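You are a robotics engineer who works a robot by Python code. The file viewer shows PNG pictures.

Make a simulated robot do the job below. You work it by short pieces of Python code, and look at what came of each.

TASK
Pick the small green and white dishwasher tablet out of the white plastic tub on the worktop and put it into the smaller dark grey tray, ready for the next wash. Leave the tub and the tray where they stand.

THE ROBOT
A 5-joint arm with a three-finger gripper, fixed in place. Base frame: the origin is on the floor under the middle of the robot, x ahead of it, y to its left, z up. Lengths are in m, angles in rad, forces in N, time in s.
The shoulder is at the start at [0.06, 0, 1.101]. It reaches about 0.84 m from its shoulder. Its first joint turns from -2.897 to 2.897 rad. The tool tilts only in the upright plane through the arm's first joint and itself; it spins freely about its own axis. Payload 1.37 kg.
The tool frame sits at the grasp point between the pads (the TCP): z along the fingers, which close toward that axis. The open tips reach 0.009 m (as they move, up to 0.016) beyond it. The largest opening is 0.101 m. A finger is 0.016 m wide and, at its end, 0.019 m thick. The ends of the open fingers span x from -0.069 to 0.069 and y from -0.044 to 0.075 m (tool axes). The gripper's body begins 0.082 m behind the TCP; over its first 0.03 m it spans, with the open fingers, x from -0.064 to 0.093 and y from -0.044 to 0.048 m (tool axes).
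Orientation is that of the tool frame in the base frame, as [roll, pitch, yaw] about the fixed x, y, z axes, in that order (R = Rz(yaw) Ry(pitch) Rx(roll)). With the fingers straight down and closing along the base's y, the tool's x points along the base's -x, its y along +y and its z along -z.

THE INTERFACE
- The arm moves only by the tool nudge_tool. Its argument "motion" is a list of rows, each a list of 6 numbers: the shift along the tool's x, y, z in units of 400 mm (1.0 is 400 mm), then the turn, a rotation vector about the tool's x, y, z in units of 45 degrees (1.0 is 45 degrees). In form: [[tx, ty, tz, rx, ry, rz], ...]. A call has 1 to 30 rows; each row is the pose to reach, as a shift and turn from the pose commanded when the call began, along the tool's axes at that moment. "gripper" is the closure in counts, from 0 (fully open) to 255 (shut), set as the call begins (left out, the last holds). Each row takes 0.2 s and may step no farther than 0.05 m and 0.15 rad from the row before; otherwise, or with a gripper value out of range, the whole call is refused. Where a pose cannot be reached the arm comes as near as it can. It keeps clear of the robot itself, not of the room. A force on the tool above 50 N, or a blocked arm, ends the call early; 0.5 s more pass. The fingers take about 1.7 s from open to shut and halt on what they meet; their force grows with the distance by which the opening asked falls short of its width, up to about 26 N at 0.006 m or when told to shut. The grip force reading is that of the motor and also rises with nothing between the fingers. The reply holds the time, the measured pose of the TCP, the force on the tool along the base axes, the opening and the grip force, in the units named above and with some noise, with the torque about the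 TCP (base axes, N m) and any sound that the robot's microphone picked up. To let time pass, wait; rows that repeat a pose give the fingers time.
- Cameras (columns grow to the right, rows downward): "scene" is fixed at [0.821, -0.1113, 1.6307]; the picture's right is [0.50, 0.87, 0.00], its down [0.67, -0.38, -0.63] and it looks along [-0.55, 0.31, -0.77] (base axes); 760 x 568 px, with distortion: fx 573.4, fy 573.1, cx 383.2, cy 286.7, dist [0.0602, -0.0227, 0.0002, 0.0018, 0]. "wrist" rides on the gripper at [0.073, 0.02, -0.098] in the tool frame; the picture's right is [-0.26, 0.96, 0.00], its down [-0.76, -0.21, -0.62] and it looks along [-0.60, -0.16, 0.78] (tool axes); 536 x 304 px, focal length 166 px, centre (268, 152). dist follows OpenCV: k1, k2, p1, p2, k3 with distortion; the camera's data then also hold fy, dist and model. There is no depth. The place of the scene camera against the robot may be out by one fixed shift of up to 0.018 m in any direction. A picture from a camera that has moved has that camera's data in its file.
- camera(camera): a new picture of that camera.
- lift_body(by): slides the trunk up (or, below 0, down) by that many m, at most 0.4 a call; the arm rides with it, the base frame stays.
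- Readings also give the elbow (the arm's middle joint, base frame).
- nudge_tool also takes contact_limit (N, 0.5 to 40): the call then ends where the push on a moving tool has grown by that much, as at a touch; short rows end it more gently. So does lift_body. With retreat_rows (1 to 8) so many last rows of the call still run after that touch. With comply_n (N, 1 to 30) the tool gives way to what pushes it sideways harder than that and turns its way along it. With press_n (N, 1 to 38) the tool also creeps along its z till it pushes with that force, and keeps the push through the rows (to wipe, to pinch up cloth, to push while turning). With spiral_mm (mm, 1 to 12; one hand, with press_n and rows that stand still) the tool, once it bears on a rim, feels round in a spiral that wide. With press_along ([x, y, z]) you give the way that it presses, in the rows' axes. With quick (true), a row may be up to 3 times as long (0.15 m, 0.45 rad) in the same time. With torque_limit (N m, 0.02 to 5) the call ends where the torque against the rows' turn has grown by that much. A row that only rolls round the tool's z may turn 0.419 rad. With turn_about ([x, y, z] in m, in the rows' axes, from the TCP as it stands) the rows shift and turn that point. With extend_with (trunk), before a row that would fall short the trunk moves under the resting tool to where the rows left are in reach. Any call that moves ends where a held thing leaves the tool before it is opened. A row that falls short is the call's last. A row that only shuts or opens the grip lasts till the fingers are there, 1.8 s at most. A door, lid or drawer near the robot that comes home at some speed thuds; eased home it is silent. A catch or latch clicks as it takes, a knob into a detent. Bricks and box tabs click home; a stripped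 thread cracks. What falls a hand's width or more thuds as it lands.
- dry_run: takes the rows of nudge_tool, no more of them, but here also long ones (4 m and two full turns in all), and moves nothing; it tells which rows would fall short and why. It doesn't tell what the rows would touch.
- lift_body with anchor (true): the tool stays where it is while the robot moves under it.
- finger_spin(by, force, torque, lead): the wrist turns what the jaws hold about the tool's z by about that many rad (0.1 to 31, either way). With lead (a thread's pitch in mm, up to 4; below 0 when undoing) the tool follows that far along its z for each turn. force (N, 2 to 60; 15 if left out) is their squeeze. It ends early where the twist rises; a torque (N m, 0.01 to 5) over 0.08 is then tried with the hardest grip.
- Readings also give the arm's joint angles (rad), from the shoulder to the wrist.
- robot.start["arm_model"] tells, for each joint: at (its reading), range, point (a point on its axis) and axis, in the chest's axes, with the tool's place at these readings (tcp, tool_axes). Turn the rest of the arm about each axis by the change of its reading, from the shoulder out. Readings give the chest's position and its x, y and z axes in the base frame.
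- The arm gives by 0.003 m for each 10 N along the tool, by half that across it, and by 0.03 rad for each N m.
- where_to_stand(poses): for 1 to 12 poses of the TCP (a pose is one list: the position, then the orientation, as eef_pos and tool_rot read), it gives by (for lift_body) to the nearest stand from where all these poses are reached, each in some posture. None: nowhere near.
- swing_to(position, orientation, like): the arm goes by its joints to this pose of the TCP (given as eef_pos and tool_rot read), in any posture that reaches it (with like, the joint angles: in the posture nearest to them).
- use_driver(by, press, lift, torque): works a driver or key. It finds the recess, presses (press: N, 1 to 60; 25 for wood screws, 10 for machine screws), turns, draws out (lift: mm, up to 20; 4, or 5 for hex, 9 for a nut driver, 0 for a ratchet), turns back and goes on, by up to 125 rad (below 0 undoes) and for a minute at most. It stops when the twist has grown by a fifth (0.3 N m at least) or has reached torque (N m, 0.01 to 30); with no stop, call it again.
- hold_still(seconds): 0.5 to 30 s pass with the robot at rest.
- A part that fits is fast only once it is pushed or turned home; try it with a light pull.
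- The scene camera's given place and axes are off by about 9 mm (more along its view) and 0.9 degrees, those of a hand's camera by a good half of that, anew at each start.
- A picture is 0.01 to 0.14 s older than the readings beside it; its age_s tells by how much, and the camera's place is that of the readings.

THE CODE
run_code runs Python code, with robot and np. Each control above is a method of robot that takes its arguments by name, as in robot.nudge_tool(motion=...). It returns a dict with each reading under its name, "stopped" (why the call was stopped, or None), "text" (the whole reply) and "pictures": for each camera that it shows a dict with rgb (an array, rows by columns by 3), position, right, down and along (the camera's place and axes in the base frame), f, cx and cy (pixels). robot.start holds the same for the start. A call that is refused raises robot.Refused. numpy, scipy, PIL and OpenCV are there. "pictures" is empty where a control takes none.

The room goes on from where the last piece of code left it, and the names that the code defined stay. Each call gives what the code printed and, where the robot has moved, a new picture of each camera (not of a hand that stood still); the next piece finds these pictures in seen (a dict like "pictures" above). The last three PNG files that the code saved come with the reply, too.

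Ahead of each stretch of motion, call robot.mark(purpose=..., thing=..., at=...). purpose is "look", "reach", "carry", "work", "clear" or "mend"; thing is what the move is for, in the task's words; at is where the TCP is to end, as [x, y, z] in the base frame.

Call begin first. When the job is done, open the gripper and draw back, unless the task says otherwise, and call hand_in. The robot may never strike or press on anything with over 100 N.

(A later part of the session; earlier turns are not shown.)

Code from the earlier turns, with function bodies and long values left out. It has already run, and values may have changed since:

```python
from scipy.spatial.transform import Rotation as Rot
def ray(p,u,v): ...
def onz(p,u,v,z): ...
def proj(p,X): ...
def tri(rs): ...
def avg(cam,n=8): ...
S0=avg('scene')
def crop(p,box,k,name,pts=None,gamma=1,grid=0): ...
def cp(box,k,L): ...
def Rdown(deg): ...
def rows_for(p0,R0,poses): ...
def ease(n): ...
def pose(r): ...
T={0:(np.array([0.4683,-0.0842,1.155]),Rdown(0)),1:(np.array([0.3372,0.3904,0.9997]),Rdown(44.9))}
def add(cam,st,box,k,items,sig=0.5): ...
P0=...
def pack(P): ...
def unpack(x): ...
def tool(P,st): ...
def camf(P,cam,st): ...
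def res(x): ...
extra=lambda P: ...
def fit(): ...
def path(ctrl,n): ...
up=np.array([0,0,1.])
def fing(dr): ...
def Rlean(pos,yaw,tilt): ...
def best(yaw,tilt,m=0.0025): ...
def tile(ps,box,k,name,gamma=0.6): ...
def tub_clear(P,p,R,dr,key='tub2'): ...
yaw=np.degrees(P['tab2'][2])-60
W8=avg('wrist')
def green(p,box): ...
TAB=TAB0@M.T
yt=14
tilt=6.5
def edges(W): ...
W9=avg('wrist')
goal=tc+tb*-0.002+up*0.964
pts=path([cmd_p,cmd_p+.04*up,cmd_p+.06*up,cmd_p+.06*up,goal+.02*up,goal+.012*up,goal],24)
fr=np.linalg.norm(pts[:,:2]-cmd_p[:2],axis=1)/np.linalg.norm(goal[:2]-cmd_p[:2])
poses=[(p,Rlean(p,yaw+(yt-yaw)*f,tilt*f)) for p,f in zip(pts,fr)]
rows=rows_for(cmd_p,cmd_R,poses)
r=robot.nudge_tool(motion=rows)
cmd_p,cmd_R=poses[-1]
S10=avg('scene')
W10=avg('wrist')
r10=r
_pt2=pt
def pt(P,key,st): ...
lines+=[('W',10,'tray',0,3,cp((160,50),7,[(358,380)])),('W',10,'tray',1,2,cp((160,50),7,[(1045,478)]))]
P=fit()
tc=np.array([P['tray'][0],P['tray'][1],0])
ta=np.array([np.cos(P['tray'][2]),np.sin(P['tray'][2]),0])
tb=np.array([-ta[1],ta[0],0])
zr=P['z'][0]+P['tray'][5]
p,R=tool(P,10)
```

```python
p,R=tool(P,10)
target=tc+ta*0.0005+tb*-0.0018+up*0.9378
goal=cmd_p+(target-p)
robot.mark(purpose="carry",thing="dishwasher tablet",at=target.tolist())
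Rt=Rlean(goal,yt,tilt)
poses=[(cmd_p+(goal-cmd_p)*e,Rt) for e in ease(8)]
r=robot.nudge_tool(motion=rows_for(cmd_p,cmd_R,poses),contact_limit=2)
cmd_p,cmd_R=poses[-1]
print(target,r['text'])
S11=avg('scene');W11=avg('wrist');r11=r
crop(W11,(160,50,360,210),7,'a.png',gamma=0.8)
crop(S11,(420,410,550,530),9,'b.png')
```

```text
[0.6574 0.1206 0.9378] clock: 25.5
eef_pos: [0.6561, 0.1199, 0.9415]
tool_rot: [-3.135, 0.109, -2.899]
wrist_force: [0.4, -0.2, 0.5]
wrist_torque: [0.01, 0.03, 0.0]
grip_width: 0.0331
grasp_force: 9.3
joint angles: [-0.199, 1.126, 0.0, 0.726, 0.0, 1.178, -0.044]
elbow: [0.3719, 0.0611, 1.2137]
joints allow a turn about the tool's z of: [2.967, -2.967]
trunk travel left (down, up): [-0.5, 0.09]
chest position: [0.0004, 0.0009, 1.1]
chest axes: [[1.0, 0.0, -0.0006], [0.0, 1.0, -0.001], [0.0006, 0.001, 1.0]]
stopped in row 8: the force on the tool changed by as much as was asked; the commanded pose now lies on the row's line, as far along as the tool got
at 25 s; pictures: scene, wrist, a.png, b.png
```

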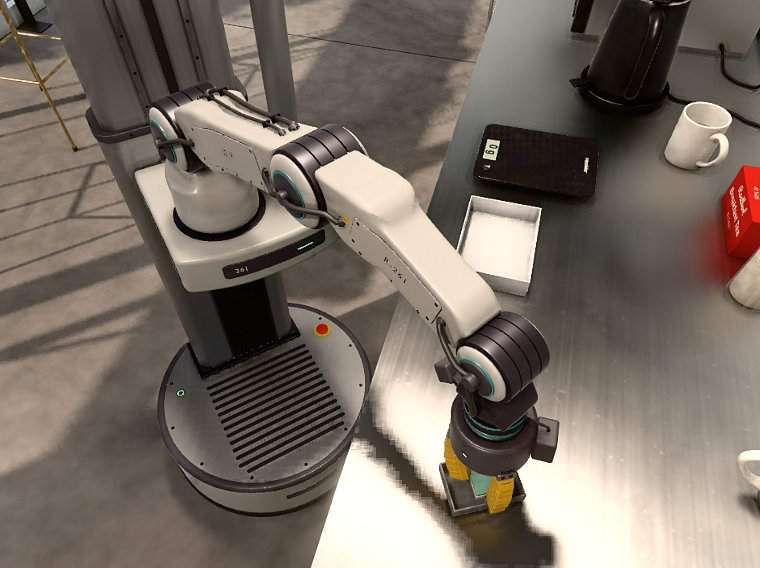

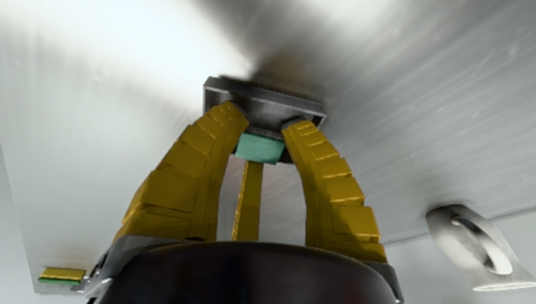

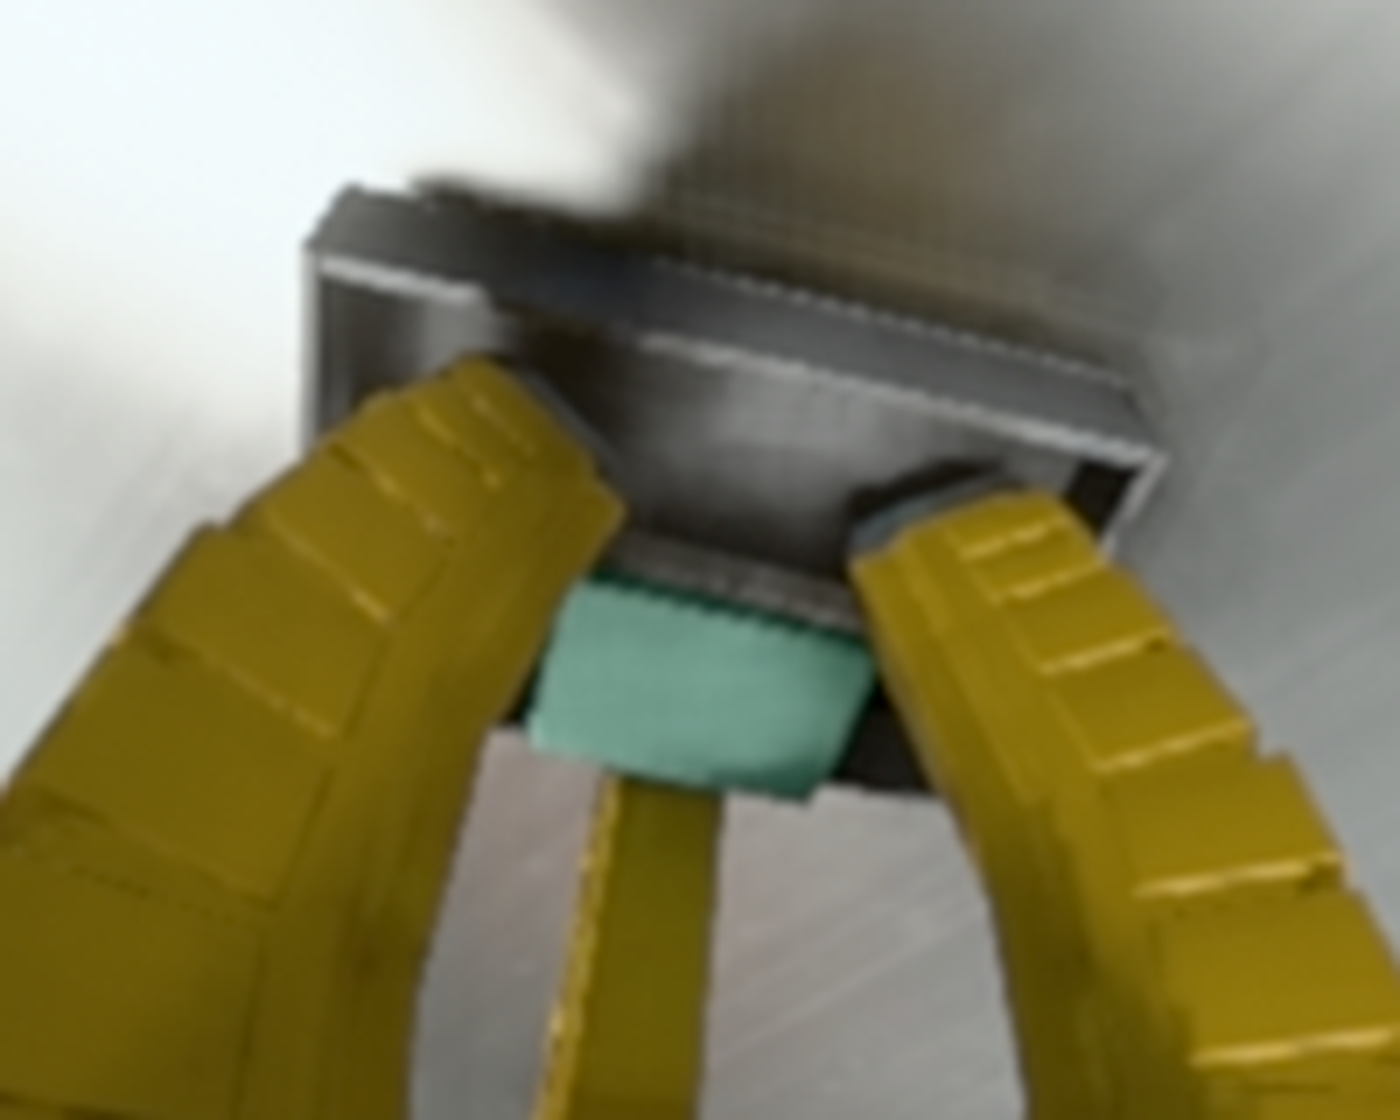

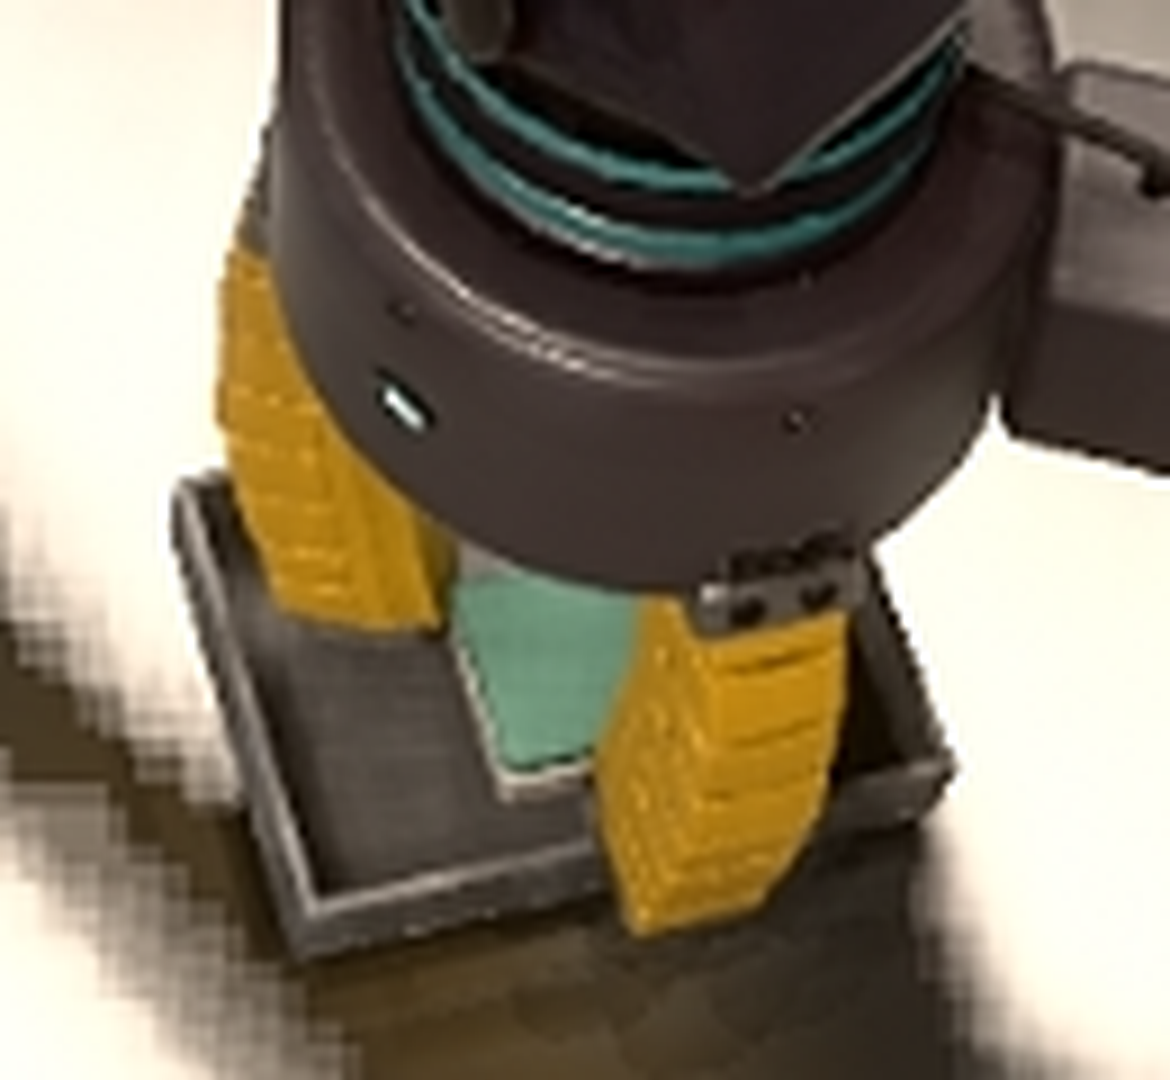

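```python
cmd_p=np.array([0.6565,0.1202,0.9412])
robot.mark(purpose="clear",thing="dishwasher tablet",at=cmd_p.tolist())
r=robot.nudge_tool(motion=[[0,0,0,0,0,0]],gripper=148)
print(r['text'])
S12=avg('scene');W12=avg('wrist');r12=r
crop(W12,(160,50,360,210),7,'a.png',gamma=0.8)
crop(S12,(420,410,550,530),9,'b.png')
```

```text
clock: 26.2
eef_pos: [0.6561, 0.12, 0.941]
tool_rot: [-3.135, 0.109, -2.899]
wrist_force: [-0.8, 0.0, 0.1]
mean force: [0.23, -0.2, 0.41]
wrist_torque: [-0.01, -0.02, -0.02]
grip_width: 0.0414
grasp_force: 3.3
joint angles: [-0.199, 1.127, 0.0, 0.724, 0.0, 1.178, -0.044]
elbow: [0.3716, 0.0626, 1.2162]
joints allow a turn about the tool's z of: [2.967, -2.967]
trunk travel left (down, up): [-0.5, 0.09]
chest position: [0.0004, 0.0009, 1.1]
chest axes: [[1.0, 0.0, -0.0005], [0.0, 1.0, -0.001], [0.0005, 0.001, 1.0]]
at 26 s; pictures: scene, wrist, a.png, b.png
```

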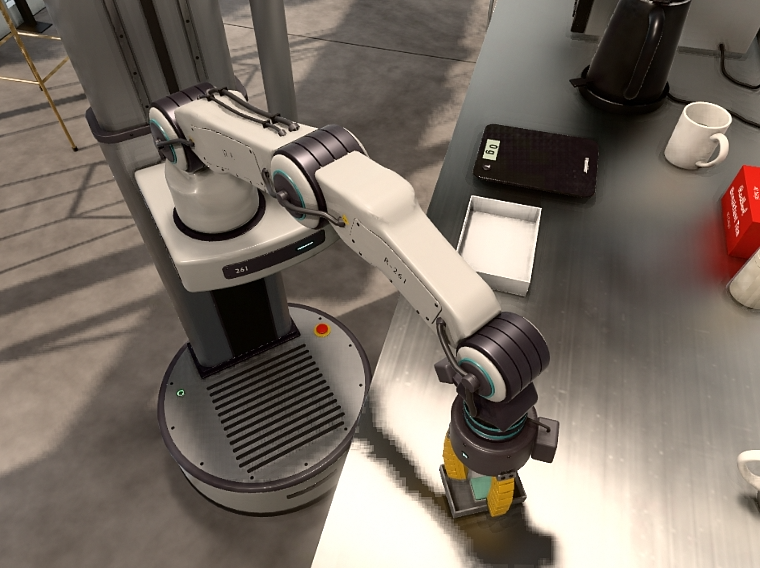

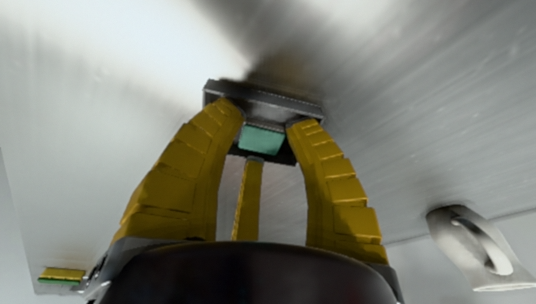

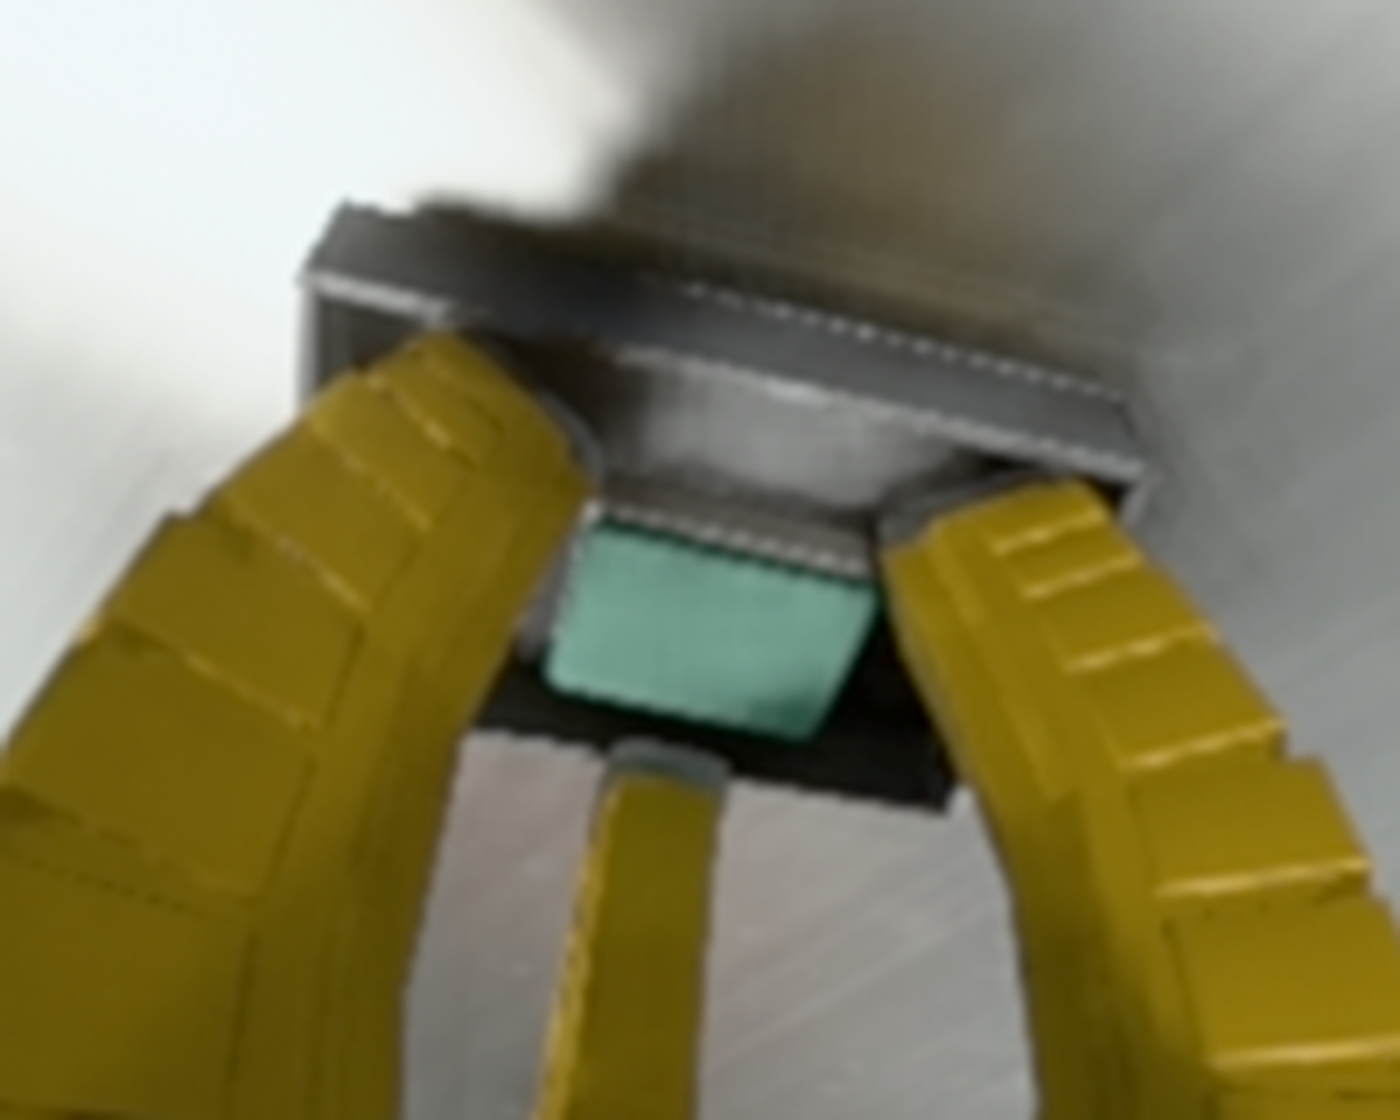

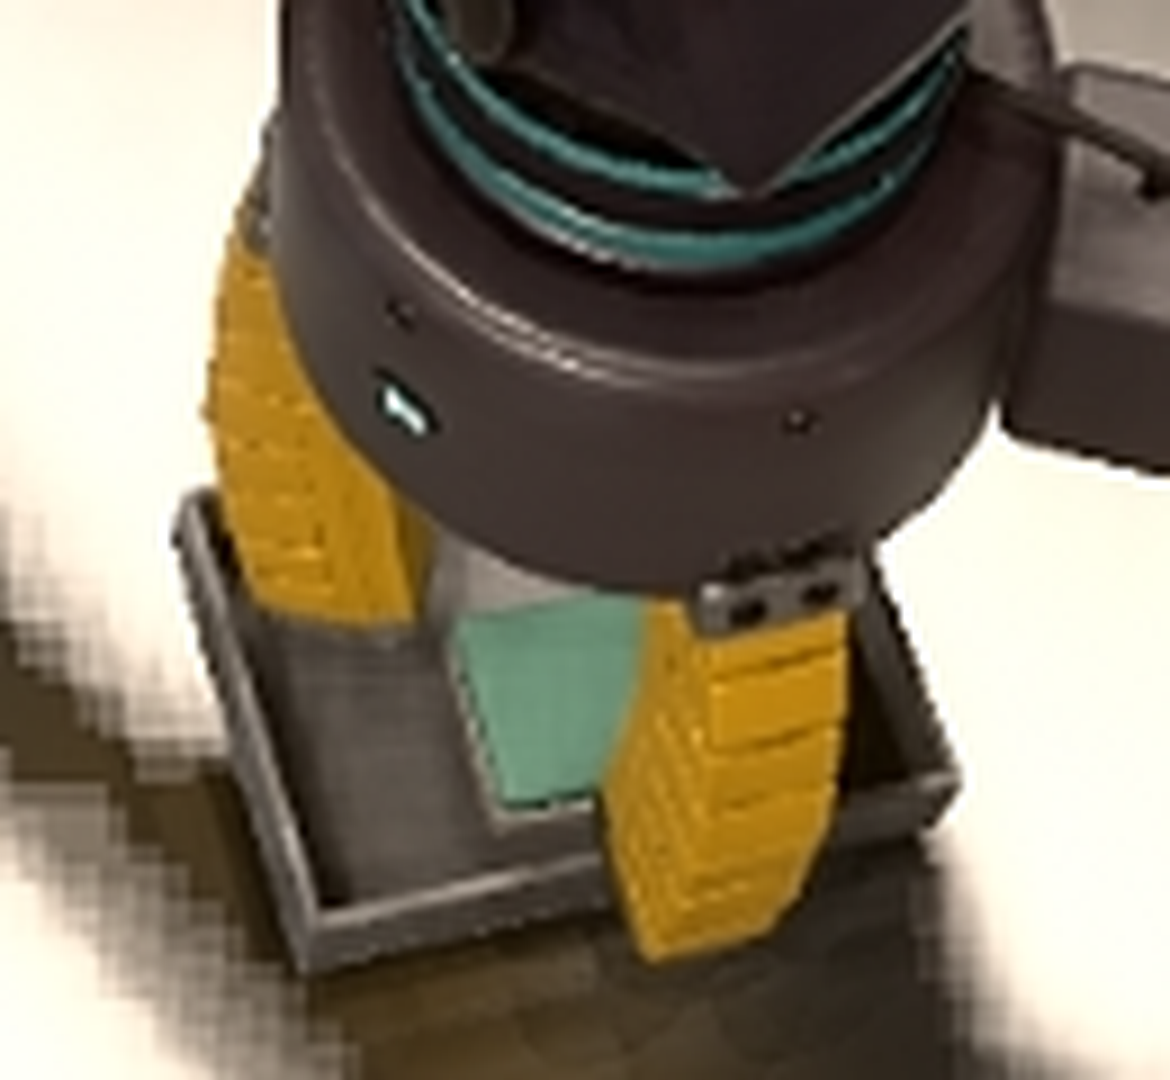

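```python
goal=np.array([0.565,0.075,1.085])
robot.mark(purpose="clear",thing="dishwasher tablet",at=goal.tolist())
poses=[(cmd_p+up*h,cmd_R) for h in(0.006,0.018,0.032)]
r=robot.nudge_tool(motion=rows_for(cmd_p,cmd_R,poses));print(r['stopped'],r['eef_pos'],r['wrist_force'])
if r['stopped']: cmd_p,cmd_R=pose(r)
else: cmd_p,cmd_R=poses[-1]
if r['eef_pos'][2]>0.965:
    pts=path([cmd_p,cmd_p+np.array([-.01,0,.05]),goal],9)
    poses=[(p,Rlean(p,yt,tilt*(1-e))) for p,e in zip(pts,ease(9))]
    rows=rows_for(cmd_p,cmd_R,poses)
    assert 'every row is in reach' in robot.dry_run(motion=rows)['text']
    r=robot.nudge_tool(motion=rows,gripper=0);cmd_p,cmd_R=poses[-1]
print(r['text'])
S13=avg('scene')
tile([S0,S13],(425,435,545,530),7,'a.png',1)
tile([S0,S13],(435,185,560,305),6,'b.png',1)
```

```text
None [0.6549, 0.1196, 0.9727] [-0.8, 0.0, -1.1]
clock: 29.6
eef_pos: [0.5643, 0.0738, 1.0841]
tool_rot: [-3.14, 0.006, -2.896]
wrist_force: [-0.8, -0.7, -0.4]
wrist_torque: [0.0, 0.01, -0.04]
grip_width: 0.0983
grasp_force: 0.0
joint angles: [-0.143, 0.695, 0.0, 1.079, 0.0, 1.365, -0.103]
elbow: [0.3002, 0.0329, 1.3375]
joints allow a turn about the tool's z of: [2.967, -2.793]
trunk travel left (down, up): [-0.5, 0.09]
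chest position: [0.0001, 0.0008, 1.1]
chest axes: [[1.0, 0.0, -0.0003], [0.0, 1.0, -0.0009], [0.0003, 0.0009, 1.0]]
at 30 s; pictures: scene, wrist, a.png, b.png
```

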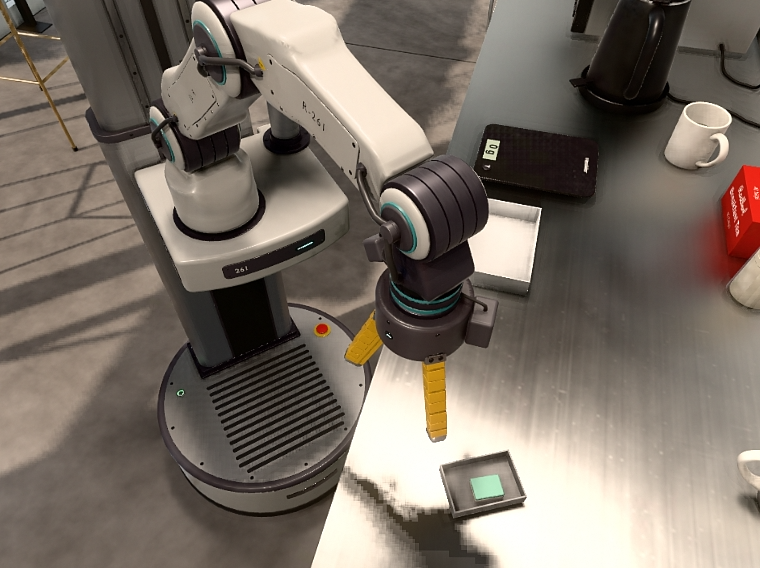

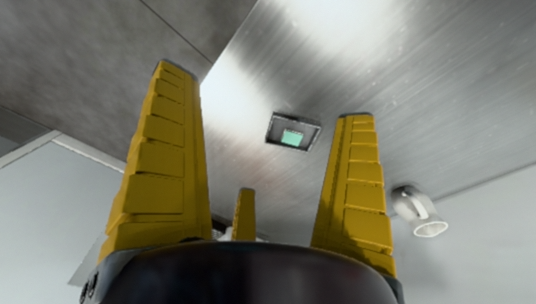

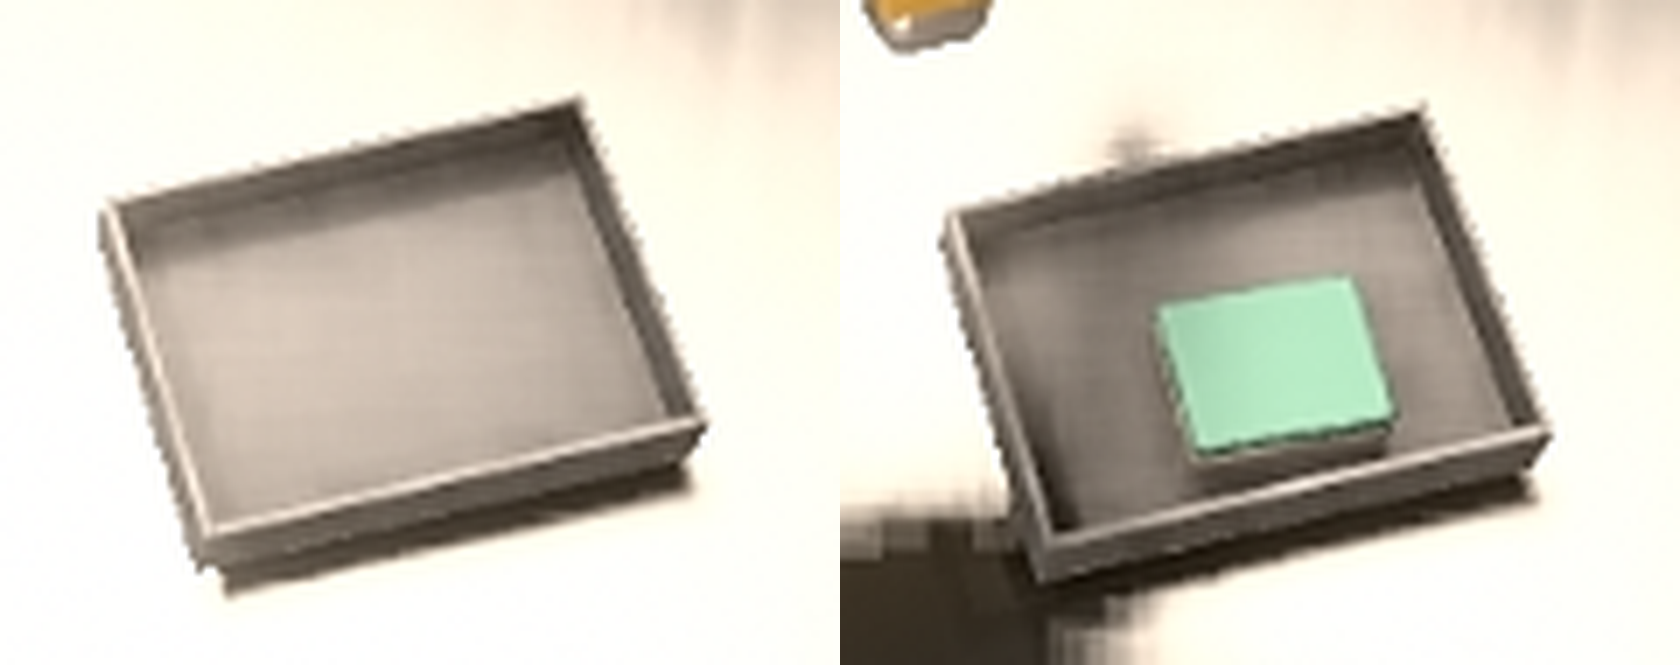

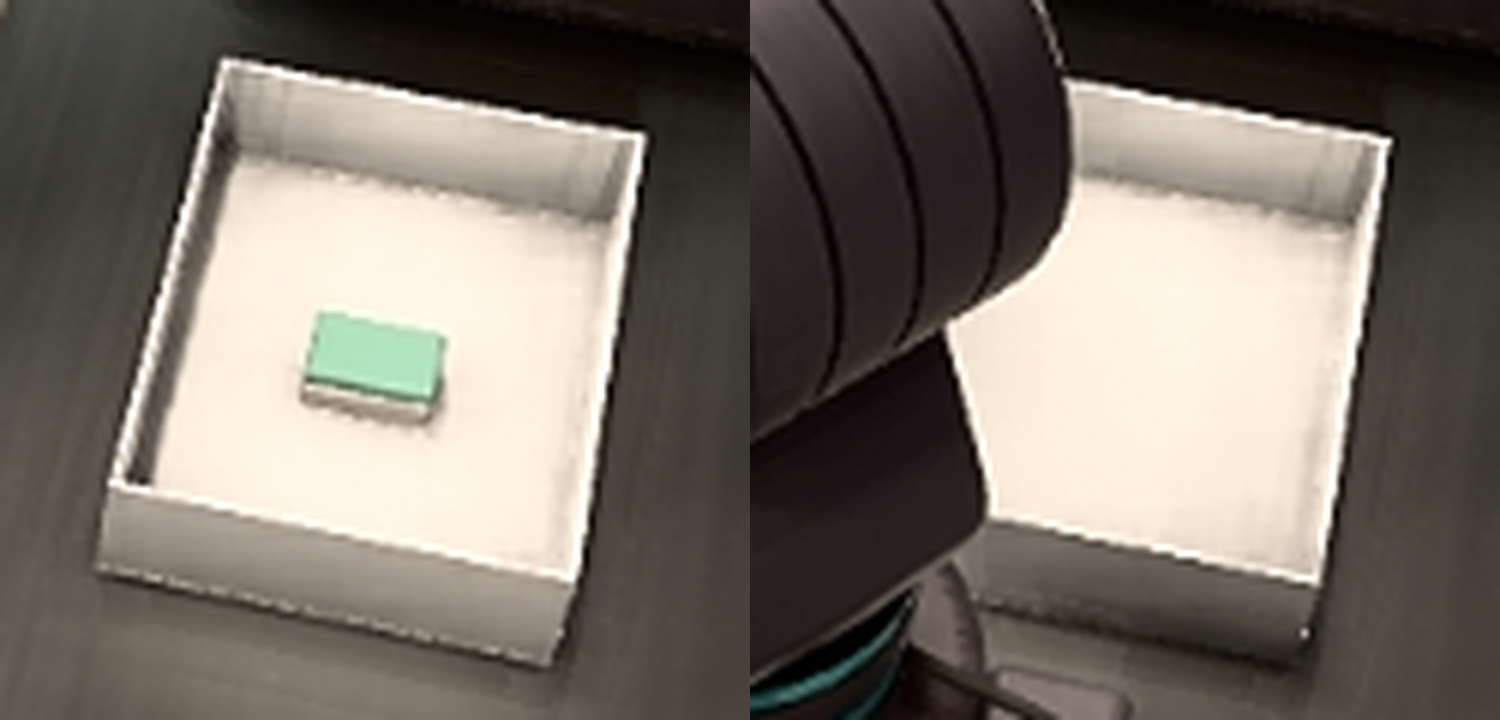

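Request:
hand_in()

```text
Handed in.
```

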